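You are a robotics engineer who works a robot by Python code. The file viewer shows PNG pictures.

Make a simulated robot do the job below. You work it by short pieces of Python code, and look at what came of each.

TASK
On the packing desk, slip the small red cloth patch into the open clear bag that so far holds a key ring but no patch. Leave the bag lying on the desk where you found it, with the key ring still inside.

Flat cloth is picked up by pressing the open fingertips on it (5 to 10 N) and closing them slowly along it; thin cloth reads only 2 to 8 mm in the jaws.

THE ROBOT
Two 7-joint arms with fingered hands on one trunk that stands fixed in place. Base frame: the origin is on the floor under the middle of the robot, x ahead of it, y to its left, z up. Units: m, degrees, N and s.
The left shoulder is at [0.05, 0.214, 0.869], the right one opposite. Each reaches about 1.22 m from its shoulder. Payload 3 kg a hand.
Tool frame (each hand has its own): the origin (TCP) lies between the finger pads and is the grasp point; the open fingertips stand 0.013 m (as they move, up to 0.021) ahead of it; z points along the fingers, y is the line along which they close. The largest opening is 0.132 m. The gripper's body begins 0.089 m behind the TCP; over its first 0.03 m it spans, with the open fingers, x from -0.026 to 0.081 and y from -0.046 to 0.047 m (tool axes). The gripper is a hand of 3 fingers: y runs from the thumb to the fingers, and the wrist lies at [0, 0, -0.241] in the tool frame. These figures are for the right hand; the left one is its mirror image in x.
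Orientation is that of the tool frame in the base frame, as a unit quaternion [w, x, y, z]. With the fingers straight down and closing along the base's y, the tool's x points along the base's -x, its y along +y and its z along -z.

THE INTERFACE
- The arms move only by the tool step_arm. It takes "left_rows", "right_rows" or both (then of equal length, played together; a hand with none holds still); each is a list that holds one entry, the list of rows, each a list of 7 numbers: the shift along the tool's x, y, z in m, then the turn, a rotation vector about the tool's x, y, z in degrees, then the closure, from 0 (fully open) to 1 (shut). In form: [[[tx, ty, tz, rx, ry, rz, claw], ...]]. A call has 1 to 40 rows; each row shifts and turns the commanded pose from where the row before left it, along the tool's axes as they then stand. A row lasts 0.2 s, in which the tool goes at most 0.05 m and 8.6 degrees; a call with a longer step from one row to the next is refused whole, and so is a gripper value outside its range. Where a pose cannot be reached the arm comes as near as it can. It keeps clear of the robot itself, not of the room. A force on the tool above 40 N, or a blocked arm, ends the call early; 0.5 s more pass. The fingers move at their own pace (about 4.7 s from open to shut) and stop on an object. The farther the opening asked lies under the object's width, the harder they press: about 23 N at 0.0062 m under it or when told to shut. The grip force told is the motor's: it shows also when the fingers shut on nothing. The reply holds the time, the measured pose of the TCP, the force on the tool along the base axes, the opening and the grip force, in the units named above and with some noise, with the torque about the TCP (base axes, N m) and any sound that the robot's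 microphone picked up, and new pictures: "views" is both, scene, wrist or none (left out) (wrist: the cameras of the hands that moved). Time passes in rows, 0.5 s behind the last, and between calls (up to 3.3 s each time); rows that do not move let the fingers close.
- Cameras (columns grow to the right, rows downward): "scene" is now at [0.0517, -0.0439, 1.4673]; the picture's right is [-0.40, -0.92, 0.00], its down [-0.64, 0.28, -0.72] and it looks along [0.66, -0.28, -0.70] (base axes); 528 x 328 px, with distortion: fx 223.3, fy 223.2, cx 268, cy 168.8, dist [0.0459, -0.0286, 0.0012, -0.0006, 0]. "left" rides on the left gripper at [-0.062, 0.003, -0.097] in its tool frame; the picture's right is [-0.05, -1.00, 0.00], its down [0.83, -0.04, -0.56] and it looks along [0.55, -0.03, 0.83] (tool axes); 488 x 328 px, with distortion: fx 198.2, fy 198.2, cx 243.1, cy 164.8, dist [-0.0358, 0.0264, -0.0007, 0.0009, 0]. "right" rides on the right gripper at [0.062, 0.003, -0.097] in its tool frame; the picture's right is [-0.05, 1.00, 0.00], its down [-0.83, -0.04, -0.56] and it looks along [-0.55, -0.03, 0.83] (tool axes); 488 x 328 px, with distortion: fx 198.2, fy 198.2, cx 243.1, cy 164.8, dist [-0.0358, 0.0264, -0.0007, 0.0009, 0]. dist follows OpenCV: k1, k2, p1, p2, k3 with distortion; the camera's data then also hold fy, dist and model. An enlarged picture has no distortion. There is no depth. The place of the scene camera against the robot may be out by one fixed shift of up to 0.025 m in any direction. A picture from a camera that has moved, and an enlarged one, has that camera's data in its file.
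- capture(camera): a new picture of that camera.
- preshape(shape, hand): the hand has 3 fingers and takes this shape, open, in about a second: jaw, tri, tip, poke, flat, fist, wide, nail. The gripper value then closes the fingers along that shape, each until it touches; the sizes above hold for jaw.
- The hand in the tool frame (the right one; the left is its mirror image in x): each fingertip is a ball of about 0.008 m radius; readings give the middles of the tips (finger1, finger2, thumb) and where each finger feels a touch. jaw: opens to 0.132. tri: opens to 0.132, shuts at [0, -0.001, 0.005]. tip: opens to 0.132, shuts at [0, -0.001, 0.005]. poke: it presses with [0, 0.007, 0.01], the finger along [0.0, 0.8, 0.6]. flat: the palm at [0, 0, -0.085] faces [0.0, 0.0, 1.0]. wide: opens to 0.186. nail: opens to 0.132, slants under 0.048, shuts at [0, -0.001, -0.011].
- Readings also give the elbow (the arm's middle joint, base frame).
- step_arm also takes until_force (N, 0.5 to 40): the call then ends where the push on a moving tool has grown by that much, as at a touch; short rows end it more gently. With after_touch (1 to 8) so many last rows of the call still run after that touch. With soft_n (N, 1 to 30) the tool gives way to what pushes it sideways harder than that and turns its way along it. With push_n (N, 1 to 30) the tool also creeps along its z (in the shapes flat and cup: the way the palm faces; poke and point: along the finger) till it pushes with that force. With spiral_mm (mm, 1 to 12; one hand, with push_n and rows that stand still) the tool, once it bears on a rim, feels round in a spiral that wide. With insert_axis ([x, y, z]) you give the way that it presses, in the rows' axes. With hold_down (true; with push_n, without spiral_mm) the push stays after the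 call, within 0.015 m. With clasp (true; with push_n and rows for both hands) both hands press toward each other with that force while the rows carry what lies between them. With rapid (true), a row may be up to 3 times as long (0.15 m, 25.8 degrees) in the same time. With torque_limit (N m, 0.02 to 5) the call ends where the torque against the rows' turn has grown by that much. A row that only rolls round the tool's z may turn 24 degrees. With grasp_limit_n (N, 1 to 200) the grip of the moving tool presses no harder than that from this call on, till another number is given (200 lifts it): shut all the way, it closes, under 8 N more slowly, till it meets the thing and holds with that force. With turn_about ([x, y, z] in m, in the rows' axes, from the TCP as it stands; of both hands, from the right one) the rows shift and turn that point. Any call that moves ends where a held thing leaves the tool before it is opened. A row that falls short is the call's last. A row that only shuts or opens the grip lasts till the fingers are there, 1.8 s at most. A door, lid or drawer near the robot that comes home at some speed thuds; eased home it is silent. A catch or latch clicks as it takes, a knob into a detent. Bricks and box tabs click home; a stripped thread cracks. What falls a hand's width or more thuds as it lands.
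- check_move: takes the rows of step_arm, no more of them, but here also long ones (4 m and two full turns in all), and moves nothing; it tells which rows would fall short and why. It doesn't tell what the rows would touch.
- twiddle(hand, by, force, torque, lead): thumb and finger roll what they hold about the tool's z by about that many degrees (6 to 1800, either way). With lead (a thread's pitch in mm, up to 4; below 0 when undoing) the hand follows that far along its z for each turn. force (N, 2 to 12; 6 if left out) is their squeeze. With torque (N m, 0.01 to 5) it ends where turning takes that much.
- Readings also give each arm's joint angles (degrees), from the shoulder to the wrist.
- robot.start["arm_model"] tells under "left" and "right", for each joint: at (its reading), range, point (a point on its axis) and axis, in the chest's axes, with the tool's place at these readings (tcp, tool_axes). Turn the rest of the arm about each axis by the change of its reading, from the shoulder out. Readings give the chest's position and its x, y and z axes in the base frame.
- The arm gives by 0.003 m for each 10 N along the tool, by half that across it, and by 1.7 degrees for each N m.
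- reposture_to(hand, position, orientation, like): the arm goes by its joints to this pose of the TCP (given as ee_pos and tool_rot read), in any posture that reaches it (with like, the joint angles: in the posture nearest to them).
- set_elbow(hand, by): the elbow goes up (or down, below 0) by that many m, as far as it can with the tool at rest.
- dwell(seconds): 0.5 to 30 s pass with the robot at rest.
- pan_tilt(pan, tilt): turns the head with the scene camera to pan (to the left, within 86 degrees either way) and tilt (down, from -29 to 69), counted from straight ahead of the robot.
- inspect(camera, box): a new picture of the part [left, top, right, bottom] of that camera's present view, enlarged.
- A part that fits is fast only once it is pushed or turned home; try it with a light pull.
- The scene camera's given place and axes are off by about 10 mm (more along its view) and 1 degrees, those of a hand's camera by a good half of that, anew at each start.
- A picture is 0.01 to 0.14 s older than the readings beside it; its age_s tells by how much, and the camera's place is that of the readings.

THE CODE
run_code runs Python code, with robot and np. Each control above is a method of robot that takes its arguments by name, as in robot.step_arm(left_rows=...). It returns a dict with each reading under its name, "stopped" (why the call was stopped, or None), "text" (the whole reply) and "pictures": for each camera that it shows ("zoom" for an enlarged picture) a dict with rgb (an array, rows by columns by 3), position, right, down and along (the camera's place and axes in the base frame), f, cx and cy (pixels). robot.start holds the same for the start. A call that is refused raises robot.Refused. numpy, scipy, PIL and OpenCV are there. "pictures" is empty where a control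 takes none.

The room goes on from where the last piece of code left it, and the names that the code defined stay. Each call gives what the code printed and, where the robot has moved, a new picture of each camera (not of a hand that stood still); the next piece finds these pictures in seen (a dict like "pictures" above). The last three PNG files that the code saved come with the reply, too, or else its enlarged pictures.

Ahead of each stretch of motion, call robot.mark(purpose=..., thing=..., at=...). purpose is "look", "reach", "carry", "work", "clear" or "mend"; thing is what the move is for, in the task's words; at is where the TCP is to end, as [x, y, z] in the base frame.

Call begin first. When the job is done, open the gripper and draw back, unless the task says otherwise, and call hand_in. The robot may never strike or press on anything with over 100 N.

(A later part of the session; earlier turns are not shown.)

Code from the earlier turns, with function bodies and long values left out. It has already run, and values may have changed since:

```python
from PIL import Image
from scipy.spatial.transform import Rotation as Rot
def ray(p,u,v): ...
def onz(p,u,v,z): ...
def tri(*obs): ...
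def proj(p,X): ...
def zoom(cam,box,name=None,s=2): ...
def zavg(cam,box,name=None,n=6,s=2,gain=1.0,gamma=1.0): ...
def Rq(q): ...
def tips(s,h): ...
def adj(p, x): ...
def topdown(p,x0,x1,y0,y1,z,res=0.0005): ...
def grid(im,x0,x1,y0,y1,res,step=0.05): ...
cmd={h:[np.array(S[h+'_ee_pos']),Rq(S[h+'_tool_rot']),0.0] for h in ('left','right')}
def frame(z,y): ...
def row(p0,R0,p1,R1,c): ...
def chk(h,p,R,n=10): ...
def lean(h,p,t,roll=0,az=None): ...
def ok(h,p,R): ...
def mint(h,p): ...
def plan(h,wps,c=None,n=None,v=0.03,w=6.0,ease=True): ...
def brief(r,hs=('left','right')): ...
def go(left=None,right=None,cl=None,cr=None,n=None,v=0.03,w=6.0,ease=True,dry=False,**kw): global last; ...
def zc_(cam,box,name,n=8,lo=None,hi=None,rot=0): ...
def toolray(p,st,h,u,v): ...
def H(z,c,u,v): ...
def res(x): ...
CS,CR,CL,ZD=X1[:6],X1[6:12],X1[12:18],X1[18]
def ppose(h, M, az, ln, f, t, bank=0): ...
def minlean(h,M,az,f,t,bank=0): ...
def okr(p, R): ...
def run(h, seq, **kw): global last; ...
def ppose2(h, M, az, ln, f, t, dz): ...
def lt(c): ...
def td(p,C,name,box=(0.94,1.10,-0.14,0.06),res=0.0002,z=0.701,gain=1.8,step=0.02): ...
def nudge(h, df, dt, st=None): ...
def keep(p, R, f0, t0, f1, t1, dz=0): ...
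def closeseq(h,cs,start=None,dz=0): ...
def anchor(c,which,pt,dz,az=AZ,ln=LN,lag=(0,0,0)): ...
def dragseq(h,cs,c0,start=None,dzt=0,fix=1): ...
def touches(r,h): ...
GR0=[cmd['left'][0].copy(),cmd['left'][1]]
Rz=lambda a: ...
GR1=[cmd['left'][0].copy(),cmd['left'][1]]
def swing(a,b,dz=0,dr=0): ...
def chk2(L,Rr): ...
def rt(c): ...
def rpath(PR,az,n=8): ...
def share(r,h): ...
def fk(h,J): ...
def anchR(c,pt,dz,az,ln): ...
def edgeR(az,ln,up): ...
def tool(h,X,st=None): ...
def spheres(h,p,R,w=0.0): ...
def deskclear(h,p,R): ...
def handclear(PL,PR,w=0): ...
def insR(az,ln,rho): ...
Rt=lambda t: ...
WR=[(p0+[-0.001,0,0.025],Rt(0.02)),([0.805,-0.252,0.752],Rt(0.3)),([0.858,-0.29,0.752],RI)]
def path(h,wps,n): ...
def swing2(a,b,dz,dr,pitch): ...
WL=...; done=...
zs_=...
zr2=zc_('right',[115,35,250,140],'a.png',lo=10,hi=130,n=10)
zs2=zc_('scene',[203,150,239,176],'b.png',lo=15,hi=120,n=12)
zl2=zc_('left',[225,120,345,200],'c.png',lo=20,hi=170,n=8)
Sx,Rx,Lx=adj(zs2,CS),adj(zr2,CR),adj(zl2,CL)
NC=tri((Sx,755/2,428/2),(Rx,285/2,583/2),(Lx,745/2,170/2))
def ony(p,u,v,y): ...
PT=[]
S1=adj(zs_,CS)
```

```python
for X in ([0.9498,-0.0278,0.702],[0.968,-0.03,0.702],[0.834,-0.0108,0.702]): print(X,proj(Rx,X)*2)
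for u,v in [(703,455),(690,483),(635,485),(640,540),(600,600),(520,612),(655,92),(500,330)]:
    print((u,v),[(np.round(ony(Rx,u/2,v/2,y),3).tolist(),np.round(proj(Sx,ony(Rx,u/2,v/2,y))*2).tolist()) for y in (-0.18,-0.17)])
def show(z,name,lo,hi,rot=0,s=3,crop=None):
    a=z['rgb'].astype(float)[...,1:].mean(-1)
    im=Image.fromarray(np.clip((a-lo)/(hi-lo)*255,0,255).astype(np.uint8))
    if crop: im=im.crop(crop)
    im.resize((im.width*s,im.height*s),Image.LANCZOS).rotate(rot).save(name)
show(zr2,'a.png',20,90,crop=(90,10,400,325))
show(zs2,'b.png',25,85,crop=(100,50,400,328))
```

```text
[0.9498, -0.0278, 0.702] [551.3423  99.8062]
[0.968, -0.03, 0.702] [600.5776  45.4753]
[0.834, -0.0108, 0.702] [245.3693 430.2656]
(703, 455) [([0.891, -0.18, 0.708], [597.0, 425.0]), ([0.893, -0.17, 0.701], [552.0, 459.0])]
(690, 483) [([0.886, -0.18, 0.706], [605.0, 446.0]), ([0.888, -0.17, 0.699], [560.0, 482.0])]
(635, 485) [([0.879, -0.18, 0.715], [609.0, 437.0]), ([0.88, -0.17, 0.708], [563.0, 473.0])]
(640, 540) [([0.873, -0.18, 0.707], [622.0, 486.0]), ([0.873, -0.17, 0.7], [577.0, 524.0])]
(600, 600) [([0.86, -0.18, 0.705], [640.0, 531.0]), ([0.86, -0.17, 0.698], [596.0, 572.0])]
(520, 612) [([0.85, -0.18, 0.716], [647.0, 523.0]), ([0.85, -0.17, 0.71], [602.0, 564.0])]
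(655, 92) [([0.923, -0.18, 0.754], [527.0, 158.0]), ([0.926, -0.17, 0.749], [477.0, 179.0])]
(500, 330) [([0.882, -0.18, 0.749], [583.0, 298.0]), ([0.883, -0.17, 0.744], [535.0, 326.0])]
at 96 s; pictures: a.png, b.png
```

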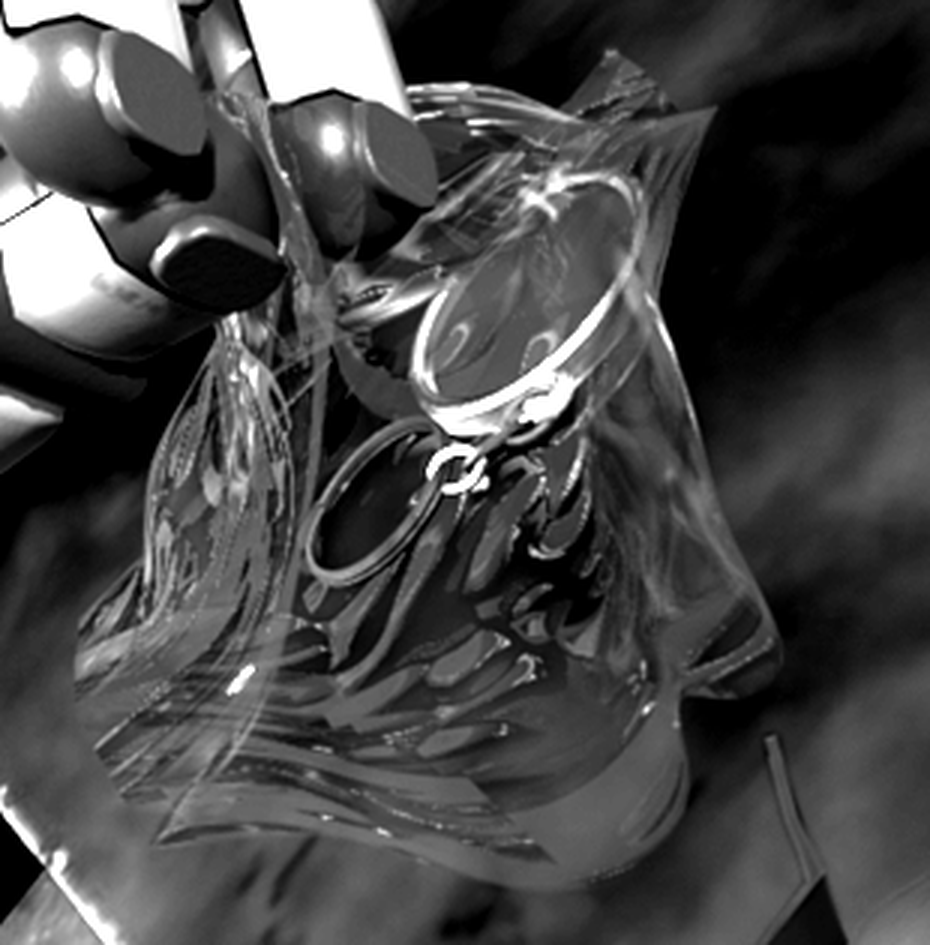

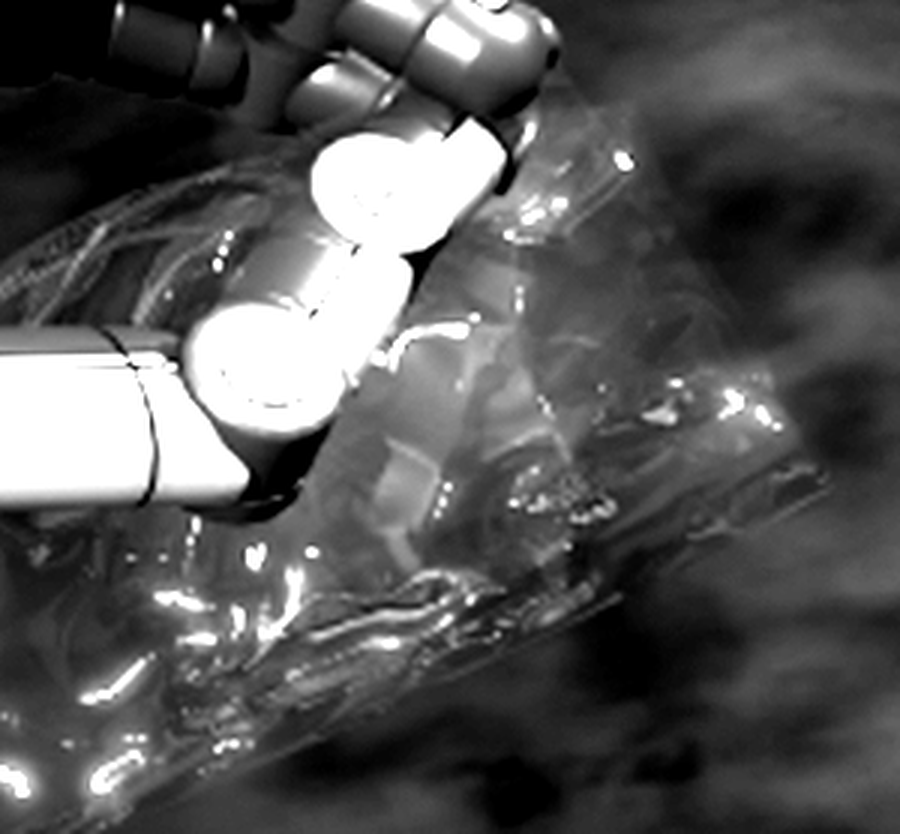

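```python
C=np.array([0.875,-0.195,0.743]);dI=np.array([0.13,0.96,-0.25]);dI/=np.linalg.norm(dI)
RI=insR(67,73,45)
p=C-0.060*dI
print(p,p+RI.apply(np.array(PT)),handclear(cmd['left'],(C+0.03*dI,RI)),chk2(None,[(p,RI),(C,RI),(C+0.03*dI,RI)]))
robot.mark(purpose='carry',thing='red cloth patch into the open clear bag',at=[float(v) for v in C+0.025*dI])
r=go(right=[(p,RI)],v=0.012,w=4)
zs2=zc_('scene',[200,145,250,178],'b.png',lo=15,hi=130,n=2)
zr2=zc_('right',[130,70,310,200],'a.png',lo=10,hi=130,n=2)
zl2=zc_('left',[185,80,365,200],'c.png',lo=20,hi=200,n=1)
```

```text
[ 0.8672 -0.2526  0.758 ] [[ 0.8878 -0.197   0.7569]
 [ 0.8757 -0.2007  0.7449]
 [ 0.8641 -0.1986  0.7314]] 0.006981018866684906 every row is in reach
t 101.6 stopped: None
right [0.8664, -0.2504, 0.7576] F [0.0, 0.0, 1.6] w 0.0001 ff 23.1 J [20.0, 31.8, 4.2, 5.3, 73.1, 29.2, 17.7]
  tips [[0.0115, 0.0056, 0.0072], [-0.0128, 0.0055, 0.0062], [0.0003, -0.0047, 0.0051]] 
  world [[0.8807, -0.2476, 0.7595], [0.8625, -0.2464, 0.7434], [0.8658, -0.2437, 0.7595]]
  right joints allow a turn about the tool's z of : [150.0, -210.0]
at 102 s; pictures: scene, right, b.png, a.png, c.png
```

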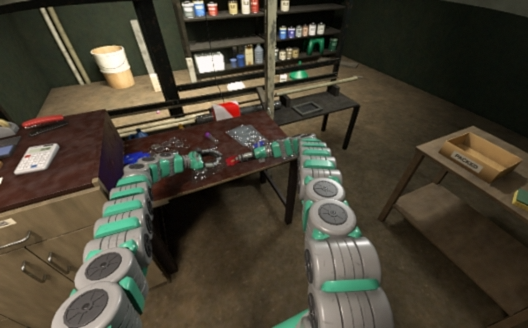

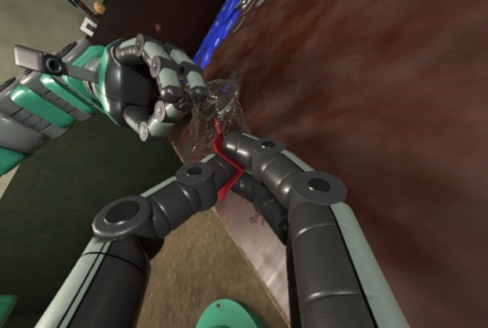

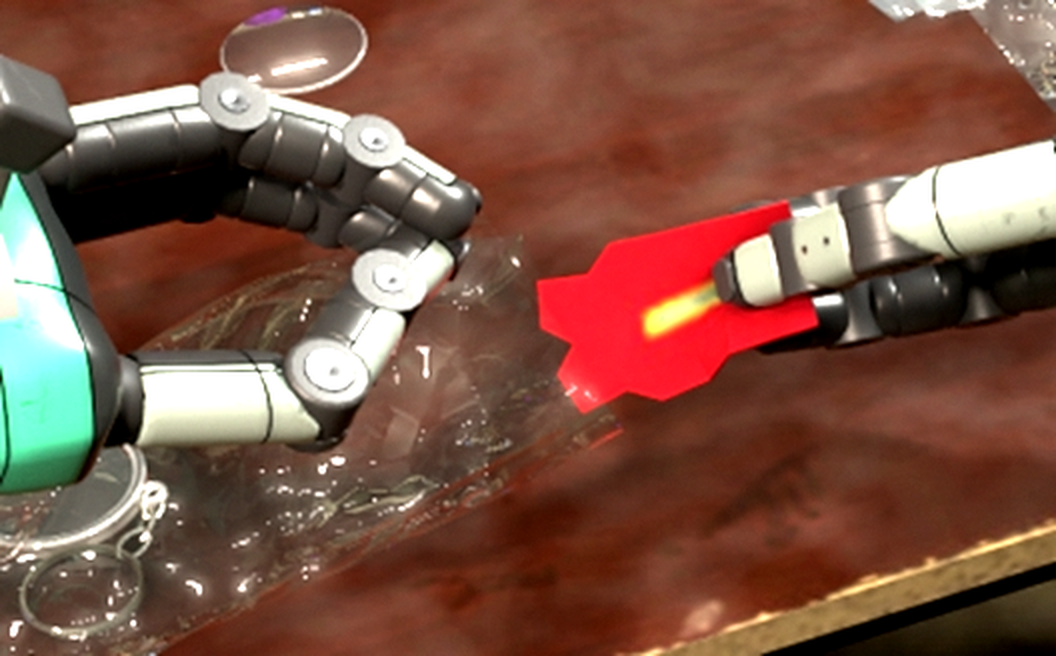

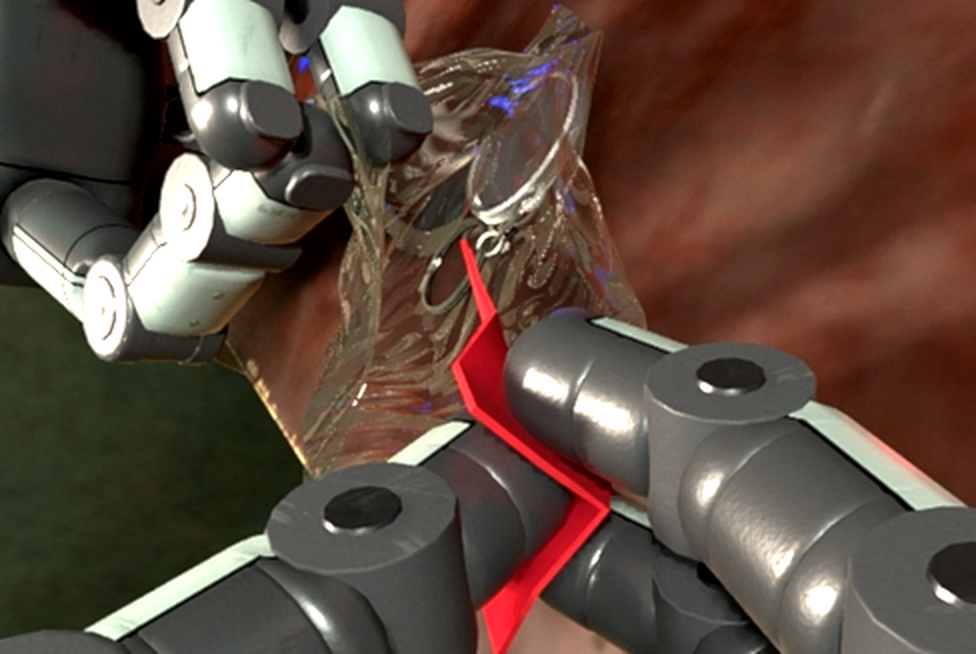

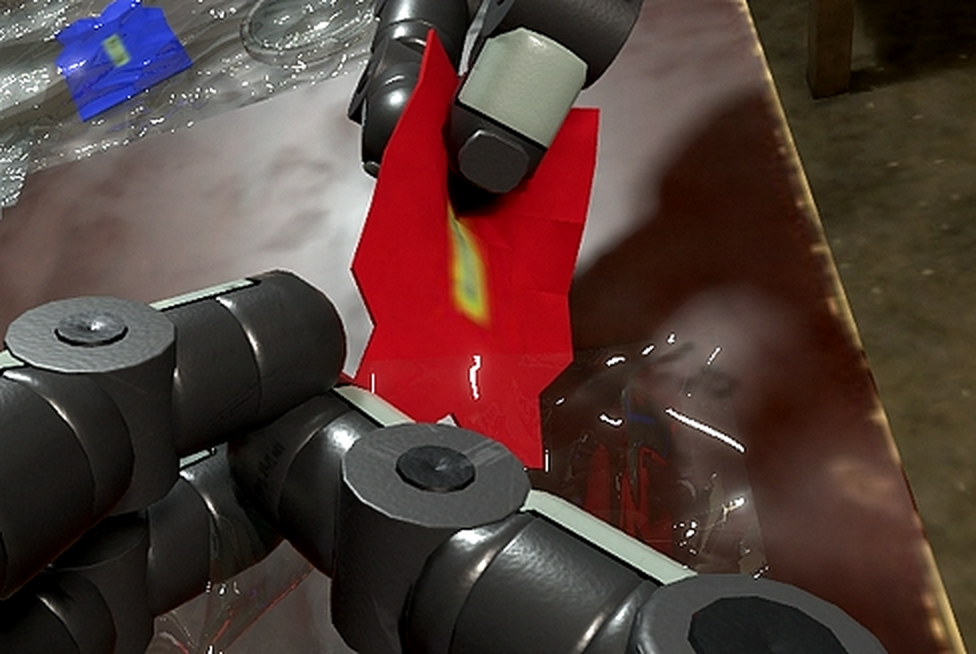

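```python
r=go(right=[(C-0.006*dI+[0.001,0,-0.002],RI)],v=0.008,w=4)
zs2=zc_('scene',[195,145,245,178],'b.png',lo=15,hi=130,n=2)
zr2=zc_('right',[110,50,350,230],'a.png',lo=10,hi=130,n=1)
zl2=zc_('left',[150,90,380,260],'c.png',lo=15,hi=170,n=1)
```

```text
t 103.6 stopped: None
right [0.8748, -0.1978, 0.7419] F [-0.3, -0.1, -0.5] w 0.0001 ff 23.0 J [18.3, 31.7, 2.6, 6.4, 75.4, 27.3, 15.2]
  tips [[0.0115, 0.0056, 0.0072], [-0.0128, 0.0055, 0.0062], [0.0003, -0.0047, 0.0051]] 
  world [[0.8891, -0.195, 0.7438], [0.8709, -0.1938, 0.7277], [0.8742, -0.1911, 0.7438]]
  right joints allow a turn about the tool's z of : [150.0, -200.0]
at 104 s; pictures: scene, right, b.png, a.png, c.png
```

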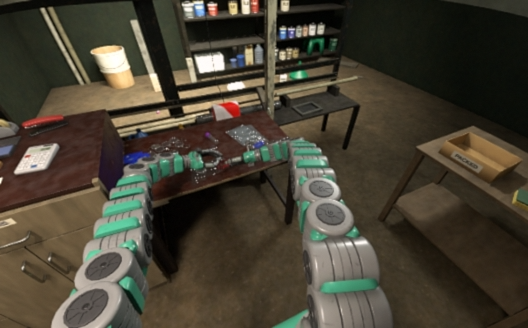

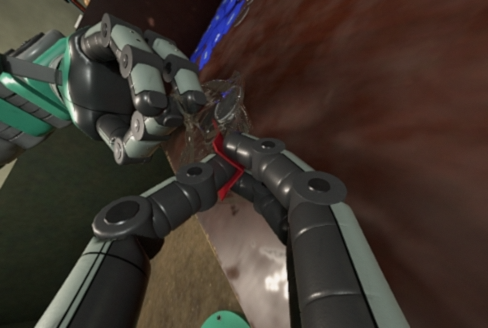

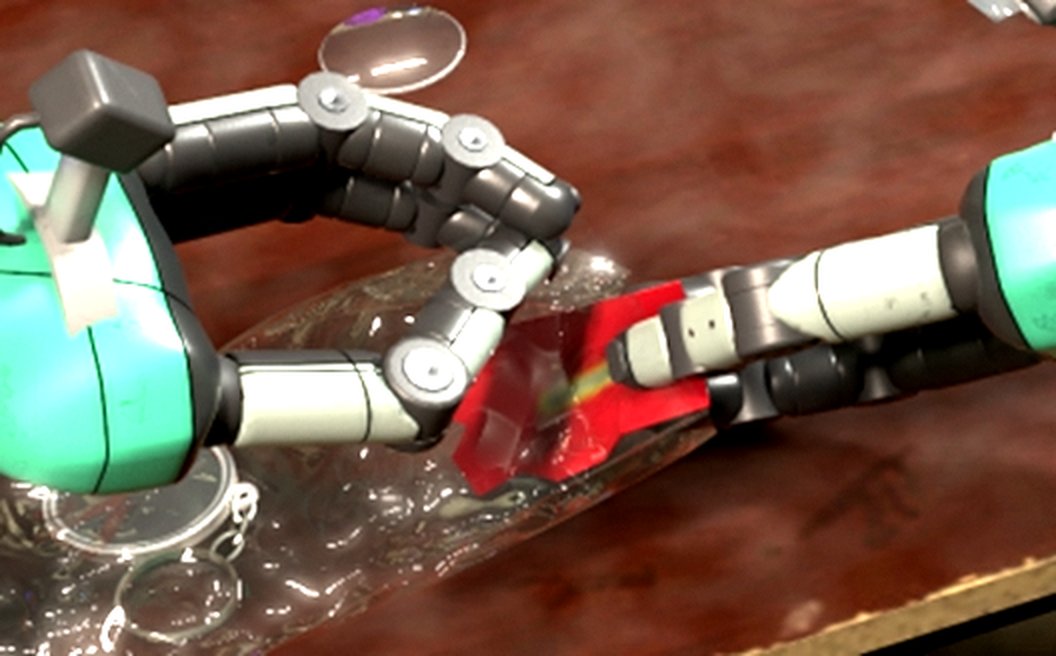

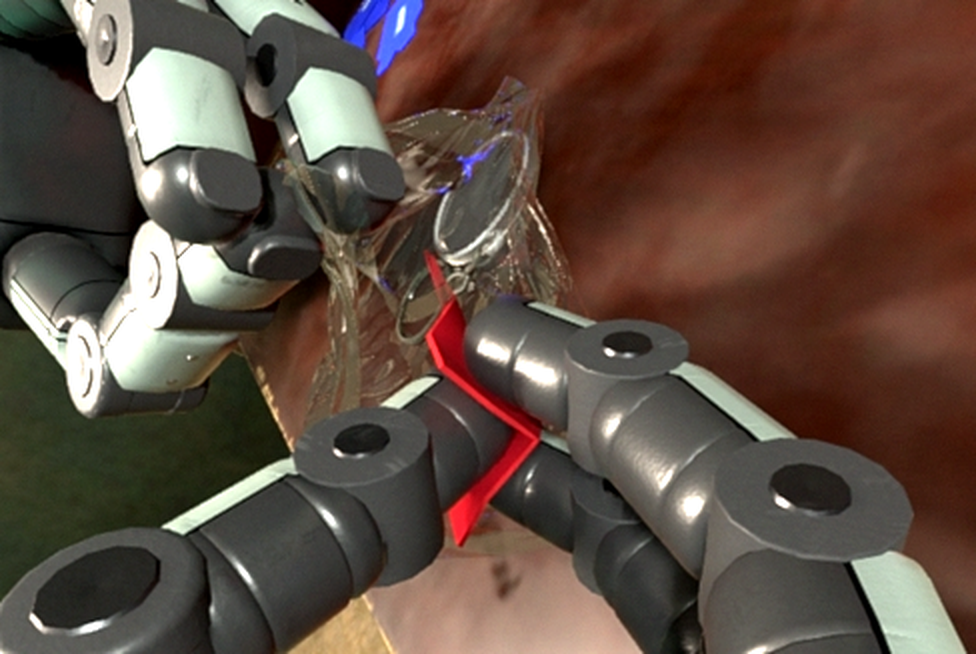

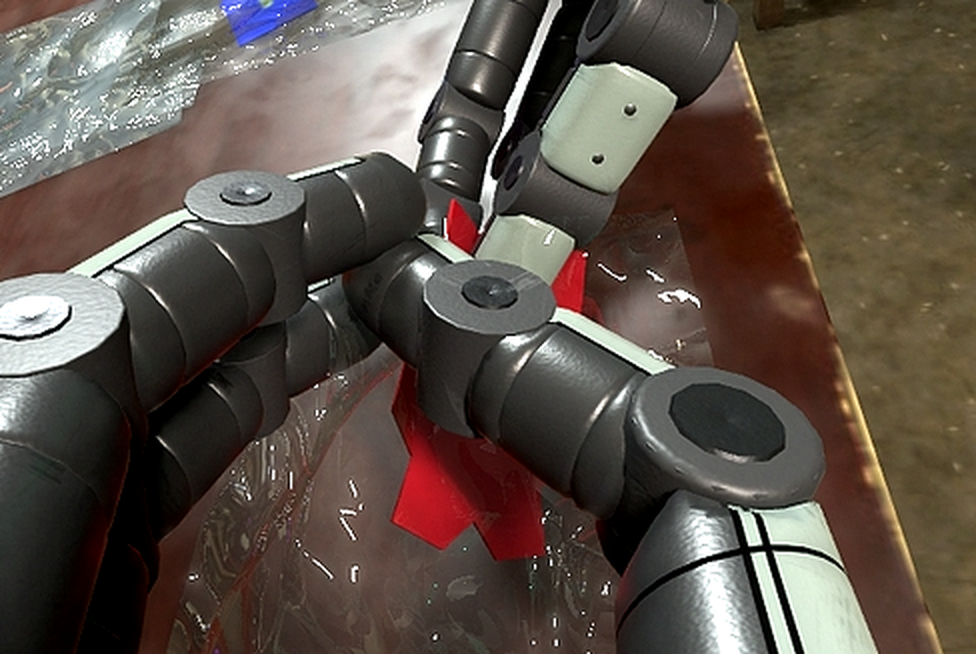

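```python
for az in (73,71,69,67):
    R2=insR(az,76,25);p=np.array([0.885,-0.160,0.735])
    t=chk2(None,[(p,R2)]);print(az,t,handclear(cmd['left'],(p,R2),0.012))
    if 'short' not in t: break
r=go(right=[(p,R2)],v=0.006,w=3)
zs2=zc_('scene',[195,145,245,178],'b.png',lo=15,hi=130,n=2)
zr2=zc_('right',[110,50,370,250],'a.png',lo=10,hi=130,n=1)
zl2=zc_('left',[120,90,400,328],'c.png',lo=15,hi=170,n=1)
```

```text
73 every row is in reach 0.00977820268438527
t 106.4 stopped: None
right [0.8846, -0.1578, 0.7354] F [0.5, 0.0, -0.1] w 0.0001 ff 23.0 J [19.4, 37.1, 0.1, -1.5, 75.9, 29.6, 9.5]
  tips [[0.0115, 0.0056, 0.0072], [-0.0128, 0.0055, 0.0062], [-0.0001, -0.0039, 0.0042]] 
  world [[0.8967, -0.1522, 0.7415], [0.885, -0.1552, 0.7204], [0.8825, -0.1525, 0.7359]]
  right joints allow a turn about the tool's z of : [160.0, -180.0]
at 108 s; pictures: scene, right, b.png, a.png, c.png
```

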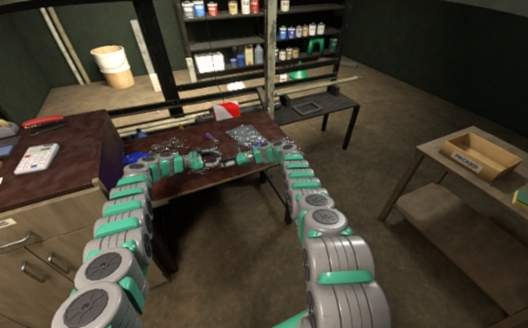

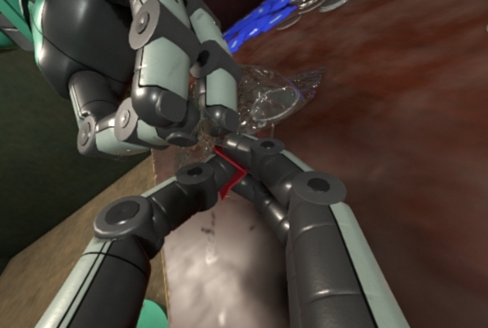

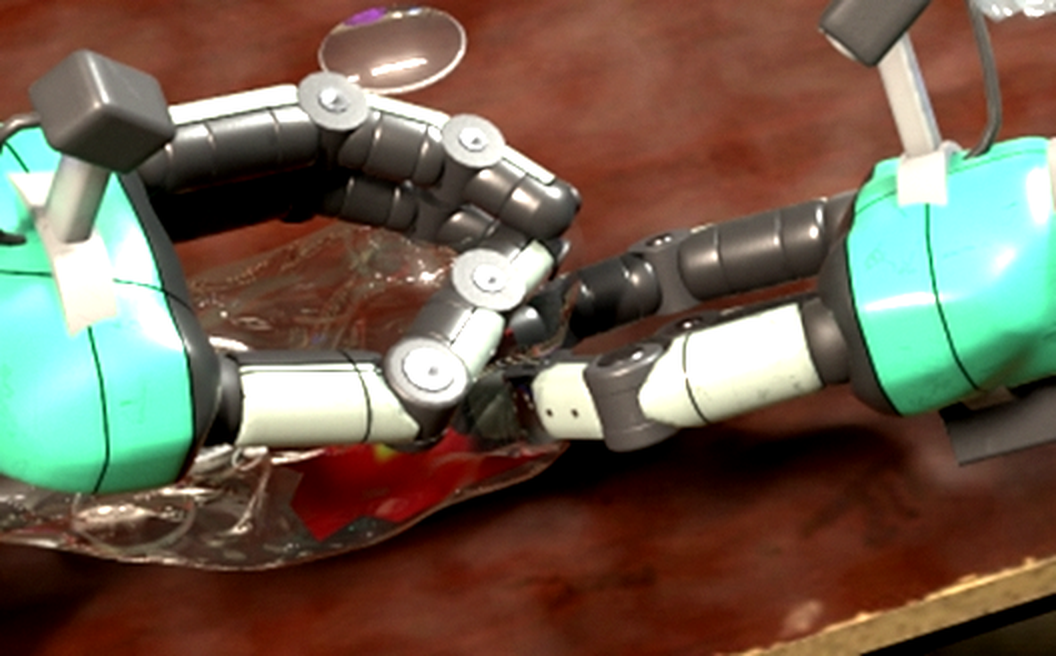

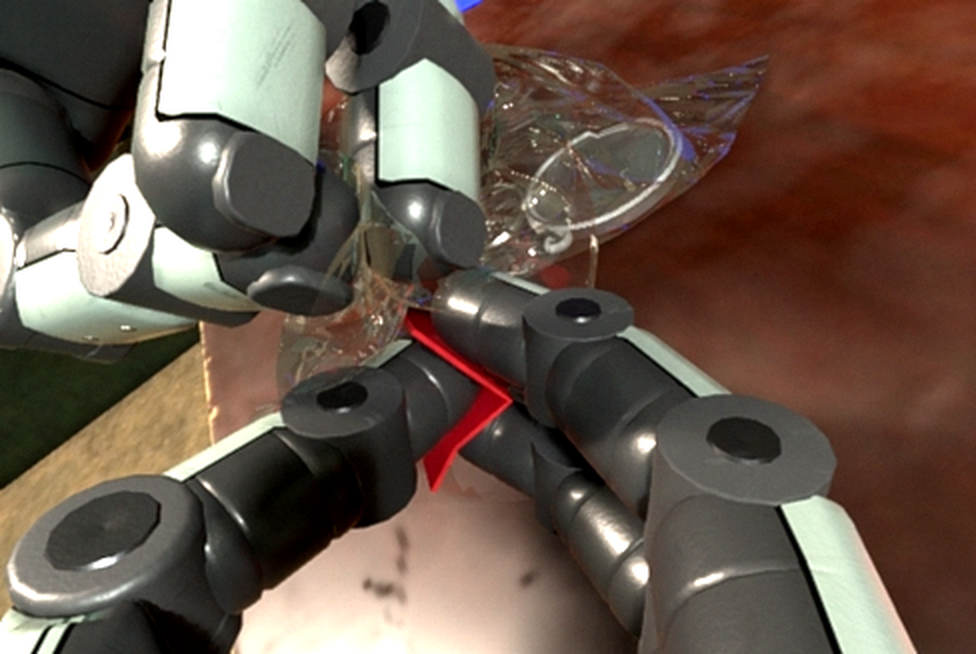

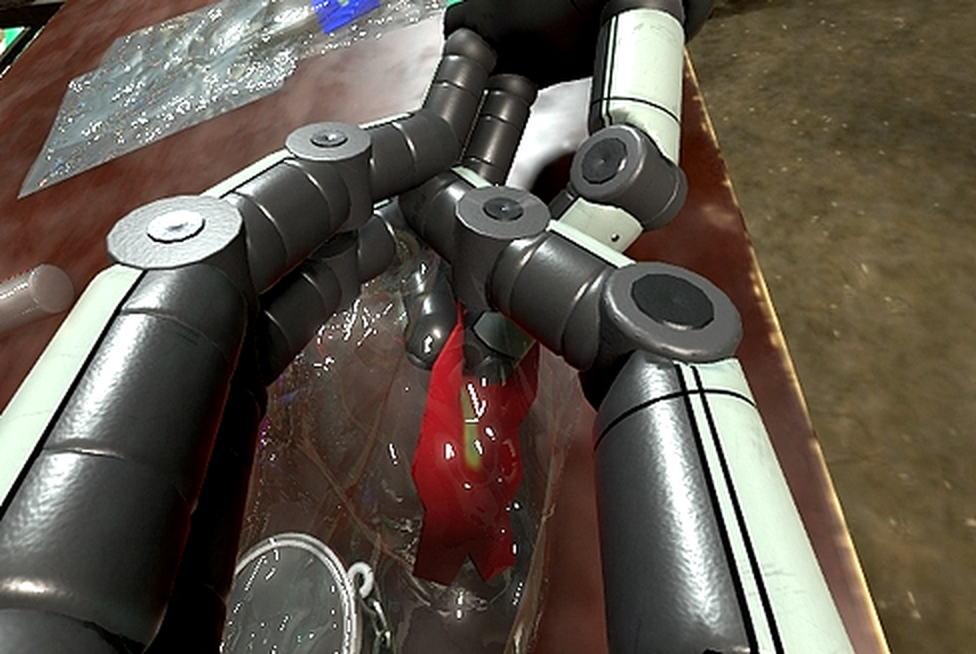

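```python
PV=np.array([0.912,-0.015,0.70]);ax=np.cross(cmd['left'][0]-PV,[0,0,1]);ax/=np.linalg.norm(ax)
def tilt(h,a,b):
    p,R,_=cmd[h];return PV+Rot.from_rotvec(ax*np.radians(a)).apply(p-PV),Rot.from_rotvec(ax*np.radians(b))*R
TL=[tilt('left',27*t,17*t) for t in (0.33,0.67,1)];TR=[tilt('right',27*t,27*t) for t in (0.33,0.67,1)]
print(TL[-1][0],TR[-1][0],[handclear(a,b,0.012) for a,b in zip(TL,TR)],deskclear('left',*TL[-1]))
robot.mark(purpose='carry',thing='red cloth patch into the open clear bag',at=[float(v) for v in TR[-1][0]])
r=go(left=TL,right=TR,n=11)
if r:
  zs2=zc_('scene',[180,132,244,178],'b.png',lo=15,hi=130,n=1)
  zr2=zc_('right',[130,60,390,260],'a.png',lo=10,hi=130,n=1)
  zl2=zc_('left',[120,90,400,328],'c.png',lo=15,hi=170,n=1)
```

```text
[ 0.8946 -0.1121  0.8404] [ 0.8907 -0.1285  0.7981] [np.float64(0.010287870759219789), np.float64(0.010809290124466624), np.float64(0.011310278803714283)] 0.08963773779698464
t 110.5 stopped: None
left [0.8929, -0.1118, 0.8403] F [0.4, -0.1, 0.9] w 0.0 ff 10.0 J [-2.9, 35.8, 2.3, -0.6, -87.3, -27.0, 148.8]
  tips [[-0.0118, 0.0021, 0.0052], [0.012, 0.0083, 0.0073], [-0.0001, -0.0011, 0.0015]] 
  world [[0.8927, -0.1174, 0.8521], [0.9053, -0.1167, 0.8309], [0.8921, -0.1135, 0.8401]]
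right [0.8904, -0.1266, 0.7979] F [0.5, 0.3, -0.6] w 0.0001 ff 22.9 J [16.0, 27.5, -3.3, 5.8, 52.3, 24.2, 14.5]
  tips [[0.0115, 0.0056, 0.0072], [-0.0128, 0.0055, 0.0062], [-0.0001, -0.0039, 0.0042]] 
  world [[0.9029, -0.1191, 0.7998], [0.8896, -0.131, 0.7833], [0.8882, -0.1216, 0.7961]]
  left joints allow a turn about the tool's z of : [320.0, -20.0]
  right joints allow a turn about the tool's z of : [160.0, -210.0]
at 111 s; pictures: scene, right, left, b.png, a.png, c.png
```

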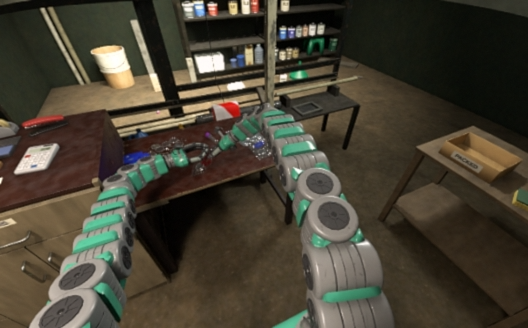

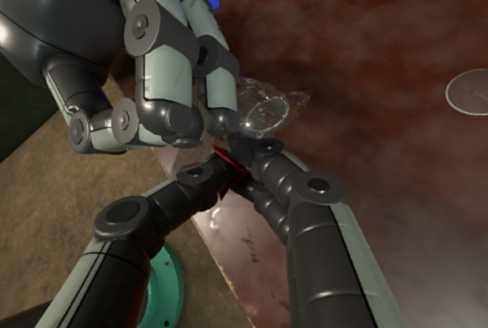

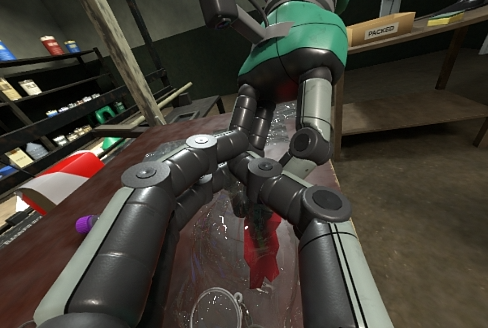

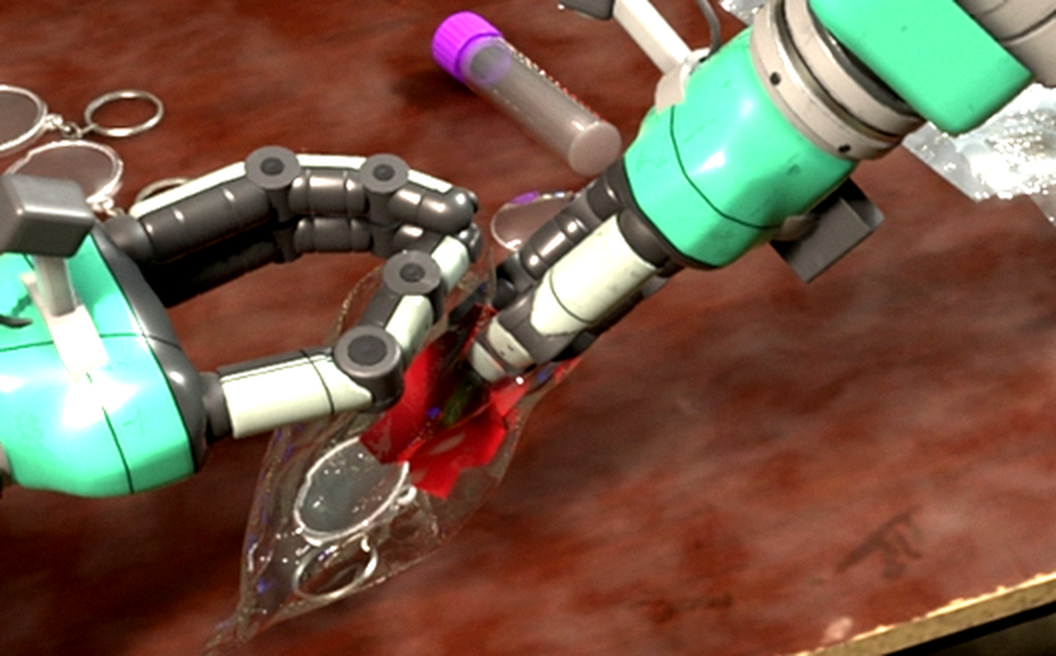

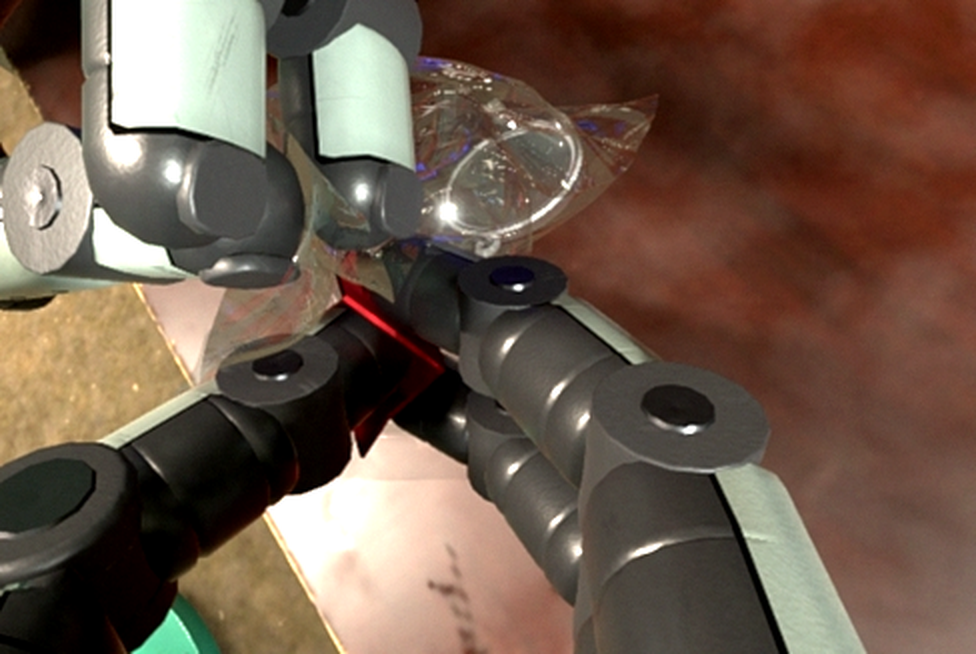

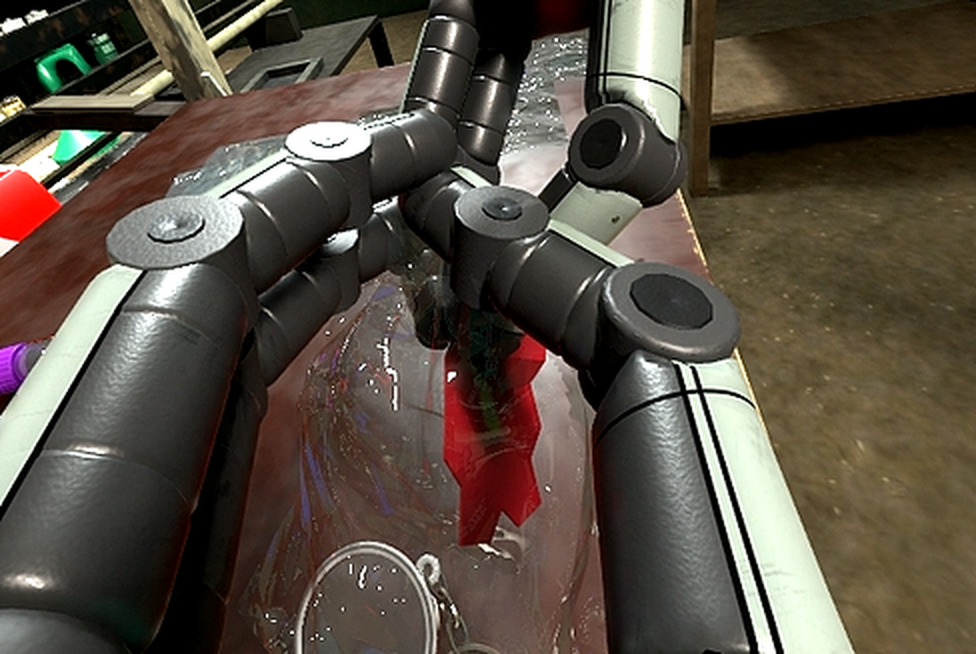

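```python
p,R,_=cmd['right']
robot.mark(purpose='clear',thing='red cloth patch',at=[float(v) for v in p+R.apply([0,0,-0.07])])
r=run('right',[(p,R,c) for c in (0.96,0.92,0.885,0.885,0.885)])
zs2=zc_('scene',[180,132,244,178],'b.png',lo=15,hi=130,n=1)
zr2=zc_('right',[130,60,390,260],'a.png',lo=10,hi=130,n=1)
zl2=zc_('left',[120,90,400,328],'c.png',lo=15,hi=170,n=1)
```

```text
t 112.7 stopped: None
right [0.89, -0.1261, 0.798] F [-0.9, -0.2, -0.2] w 0.0127 ff 8.2 J [16.0, 27.4, -3.3, 5.9, 52.4, 24.2, 14.3]
  tips [[0.012, 0.0036, 0.0008], [-0.0113, 0.0051, 0.0015], [-0.0007, -0.0066, -0.0005]] 
  world [[0.8995, -0.1219, 0.805], [0.8885, -0.133, 0.7877], [0.8842, -0.1233, 0.7996]]
  left_mean force : [0.04, 0.12, -0.32]
  right_mean force : [-0.07, -0.22, 0.21]
  right joints allow a turn about the tool's z of : [160.0, -210.0]
at 113 s; pictures: scene, right, b.png, a.png, c.png
```

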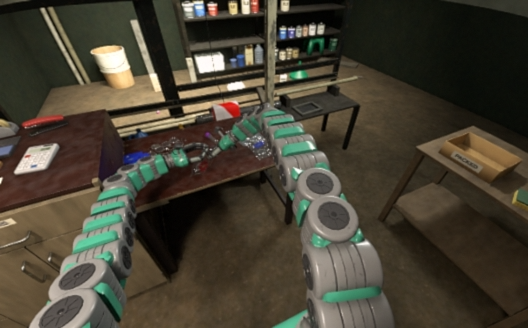

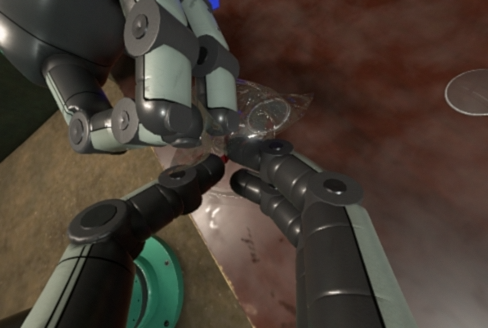

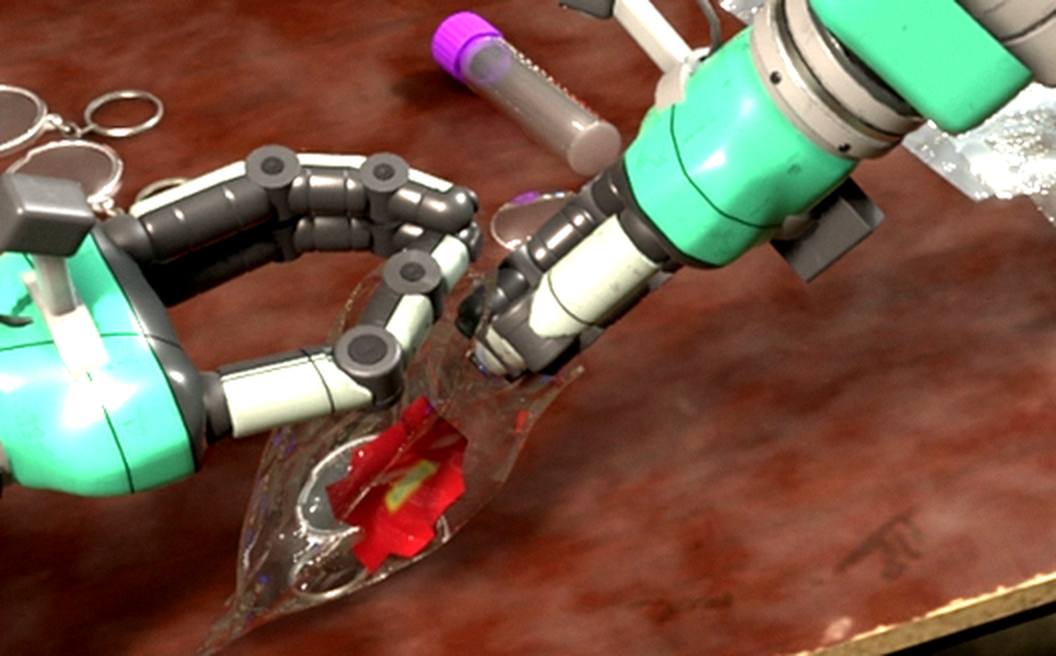

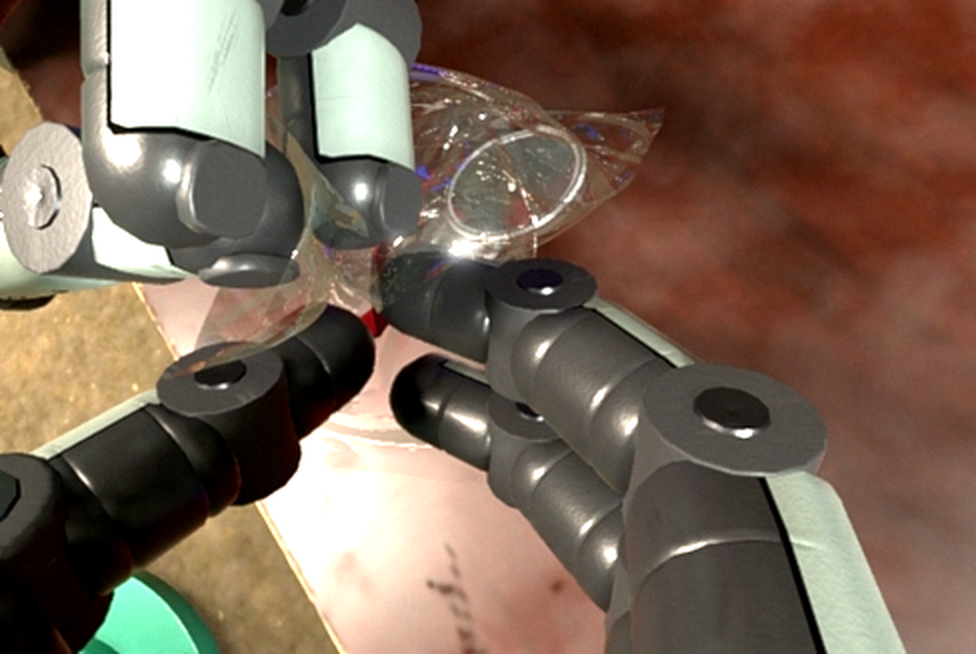

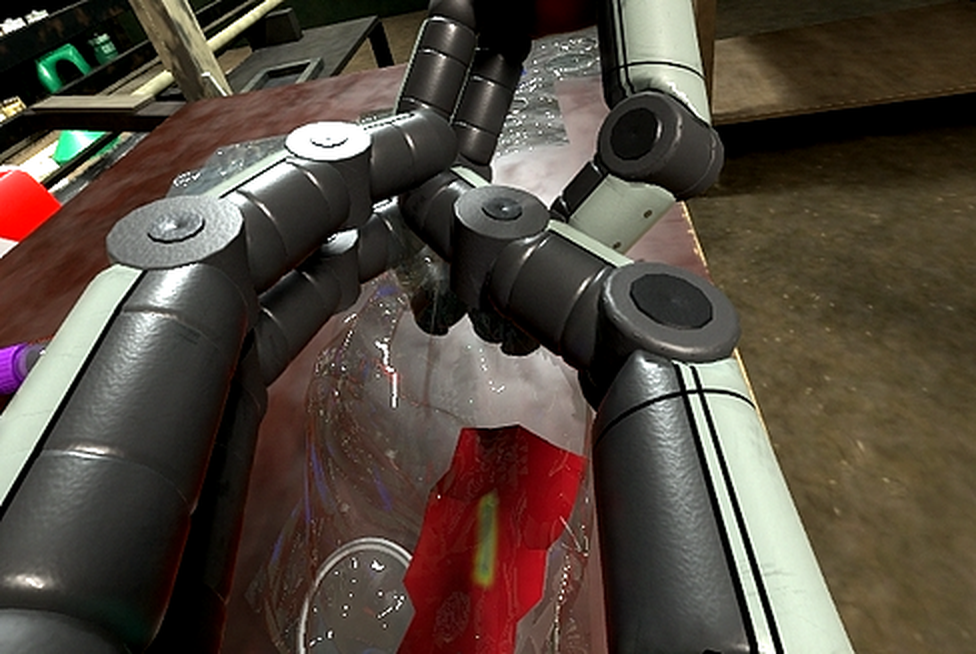

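```python
p,R,_=cmd['right']
r=go(right=[(p+R.apply([0,0,-0.07]),R)],v=0.012)
zs2=zc_('scene',[176,132,246,186],'b.png',lo=15,hi=130,n=1)
zr2=zc_('right',[130,40,350,200],'a.png',lo=10,hi=130,n=1)
```

```text
t 115.2 stopped: None
right [0.8727, -0.1757, 0.8424] F [0.0, -0.3, -0.5] w 0.014 ff 0.1 J [17.7, 25.4, -1.7, 7.1, 51.6, 25.7, 12.1]
  tips [[0.0115, 0.0167, 0.0064], [-0.0115, 0.0154, 0.0058], [0.0002, -0.0164, 0.0038]] 
  world [[0.8939, -0.1746, 0.842], [0.8805, -0.185, 0.8264], [0.8605, -0.1643, 0.8444]]
  right joints allow a turn about the tool's z of : [160.0, -210.0]
at 115 s; pictures: scene, right, b.png, a.png
```

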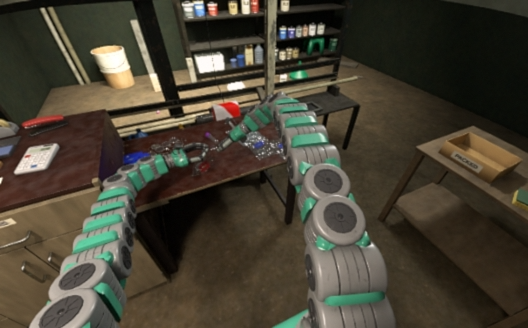

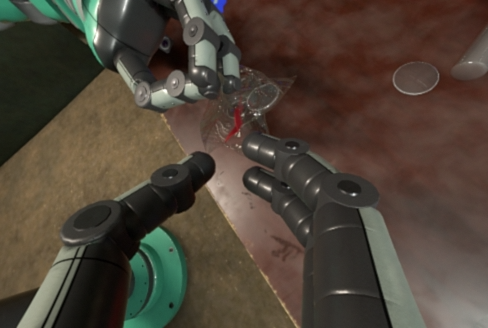

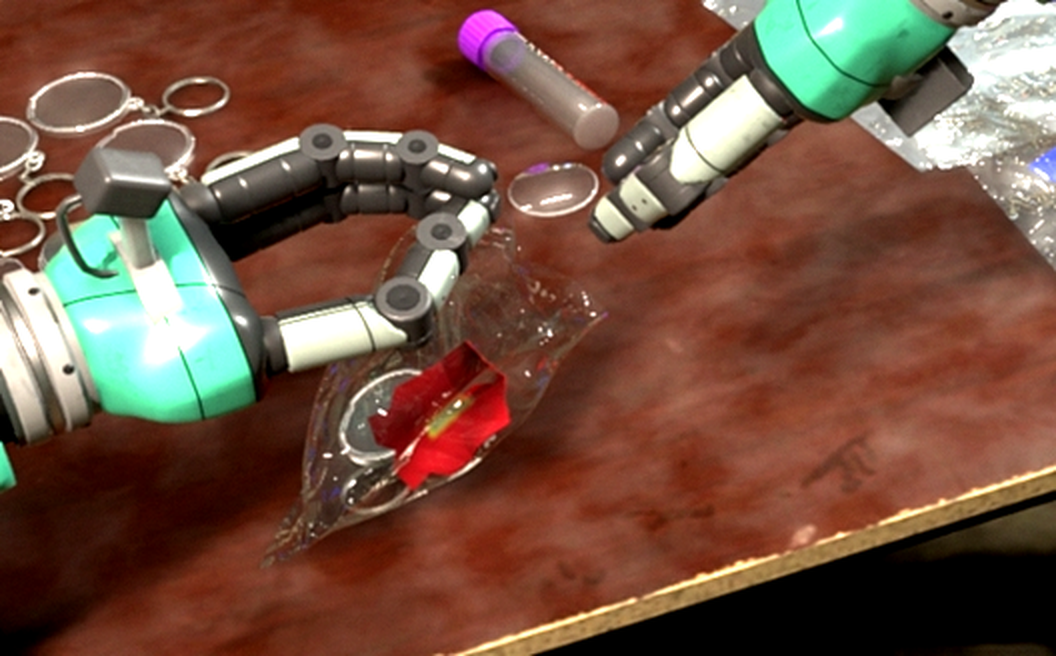

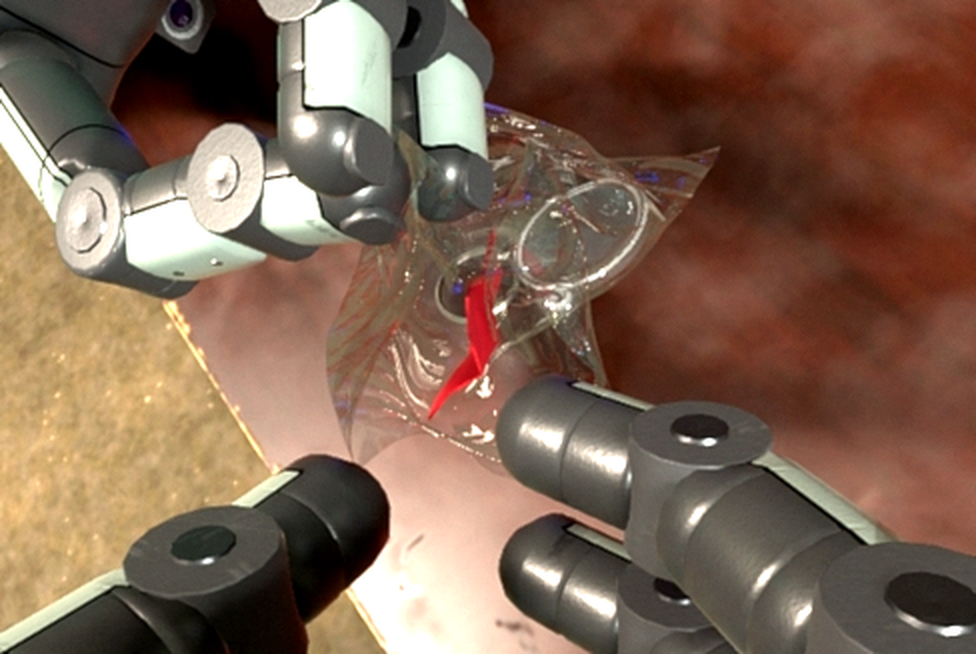

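```python
Sx,Rx=adj(zs2,CS),adj(zr2,CR)
print('disc',tri((Sx,388/2,417/2),(Rx,582/2,236/2)));print('ring',tri((Sx,373/2,491/2),(Rx,470/2,285/2)))
print('near bottom',onz(Sx,262/2,568/2,0.701),'far bottom',onz(Rx,721/2,148/2,0.701))
print(GR0[0],GR1[0],cmd['left'][0],(cmd['left'][1]*GR1[1].inv()).as_rotvec(degrees=True))
```

```text
disc (array([ 0.9389, -0.0681,  0.7108]), [np.float64(0.0007339461830923042), np.float64(0.0007339461830922217)])
ring (array([ 0.9   , -0.0537,  0.7077]), [np.float64(0.0003018870556099816), np.float64(0.00030188705560996285)])
near bottom [ 0.8802 -0.0043  0.701 ] far bottom [ 0.9934 -0.07    0.701 ]
[ 1.0271 -0.0444  0.7153] [ 1.0231 -0.0444  0.7553] [ 0.8946 -0.1121  0.8404] [-17.4749 -13.1685 -86.8818]
at 115 s; pictures: none, as the robot has not moved
```

```python
def LR(b,pitch):
    R=Rz(b)*GR1[1];z=R.apply([0,0,1]);ax=np.cross(z,[0,0,1]);ax/=np.linalg.norm(ax)
    return Rot.from_rotvec(ax*np.radians(pitch))*R
B=np.array([0.852,-0.070,0.705]);u=np.array([np.cos(np.radians(8.4)),np.sin(np.radians(8.4)),0])
arc=lambda e,rad=0.17:B+rad*(u*np.cos(np.radians(e))+np.array([0,0,np.sin(np.radians(e))]))
pR=np.array([0.845,-0.33,0.90]);RP=insR(55,48,10)
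for b1 in (0,-10,-20):
    WA=[([0.90,-0.088,0.871],LR(-66,20)),([0.885,-0.070,0.873],LR((b1-66)/2,20)),(arc(74),LR(b1,20))]
    WB=[(arc(55,0.172),LR(b1/2,17)),(arc(35,0.174),LR(0,10)),(arc(15,0.175),LR(0,2)),(GR0[0]+[0,0,0.006],LR(0,0))]
    t=chk2(WA+WB,[(pR,RP)]*7);print(b1,t)
    if 'short' not in t: break
print(np.round([handclear(a,b,0.06) for a,b in zip(path('left',WA,22),path('right',[(pR,RP)],22))],3))
robot.mark(purpose='carry',thing='open clear bag back to its place',at=[float(v) for v in GR0[0]])
if 'short' not in t:
  r=go(left=WA,right=[(pR,RP)],cr=0.0,n=22)
  zs2=zc_('scene',[160,122,250,186],'b.png',lo=15,hi=130,n=1)
  zr2=zc_('right',[130,20,370,180],'a.png',lo=10,hi=130,n=1)
```

```text
0 every row is in reach
[0.043 0.046 0.053 0.062 0.073 0.085 0.095 0.105 0.114 0.123 0.132 0.138
 0.144 0.149 0.155 0.161 0.167 0.173 0.172 0.171 0.171 0.171]
t 120.1 stopped: None
left [0.8987, -0.065, 0.8686] F [0.2, -0.5, 0.5] w 0.0 ff 10.4 J [-61.7, 24.4, 24.8, 16.4, 25.0, -20.8, 42.0]
  tips [[-0.0114, 0.0007, 0.0041], [0.0118, 0.006, 0.0054], [-0.0001, -0.0011, 0.0015]] 
  world [[0.9033, -0.0679, 0.8795], [0.9024, -0.0543, 0.8599], [0.9004, -0.0658, 0.8683]]
right [0.8437, -0.3276, 0.8993] F [-0.1, 0.2, -0.5] w 0.1305 ff 0.0 J [22.3, 21.1, 2.7, 11.5, 48.7, 23.5, 0.5]
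  tips [[0.0118, 0.0742, 0.005], [-0.0118, 0.074, 0.0058], [-0.0005, -0.0729, 0.0044]] 
  world [[0.9069, -0.3684, 0.8955], [0.8949, -0.3782, 0.8776], [0.7914, -0.277, 0.905]]
  left joints allow a turn about the tool's z of : [210.0, -130.0]
  right joints allow a turn about the tool's z of : [170.0, -170.0]
at 121 s; pictures: scene, right, left, b.png, a.png
```

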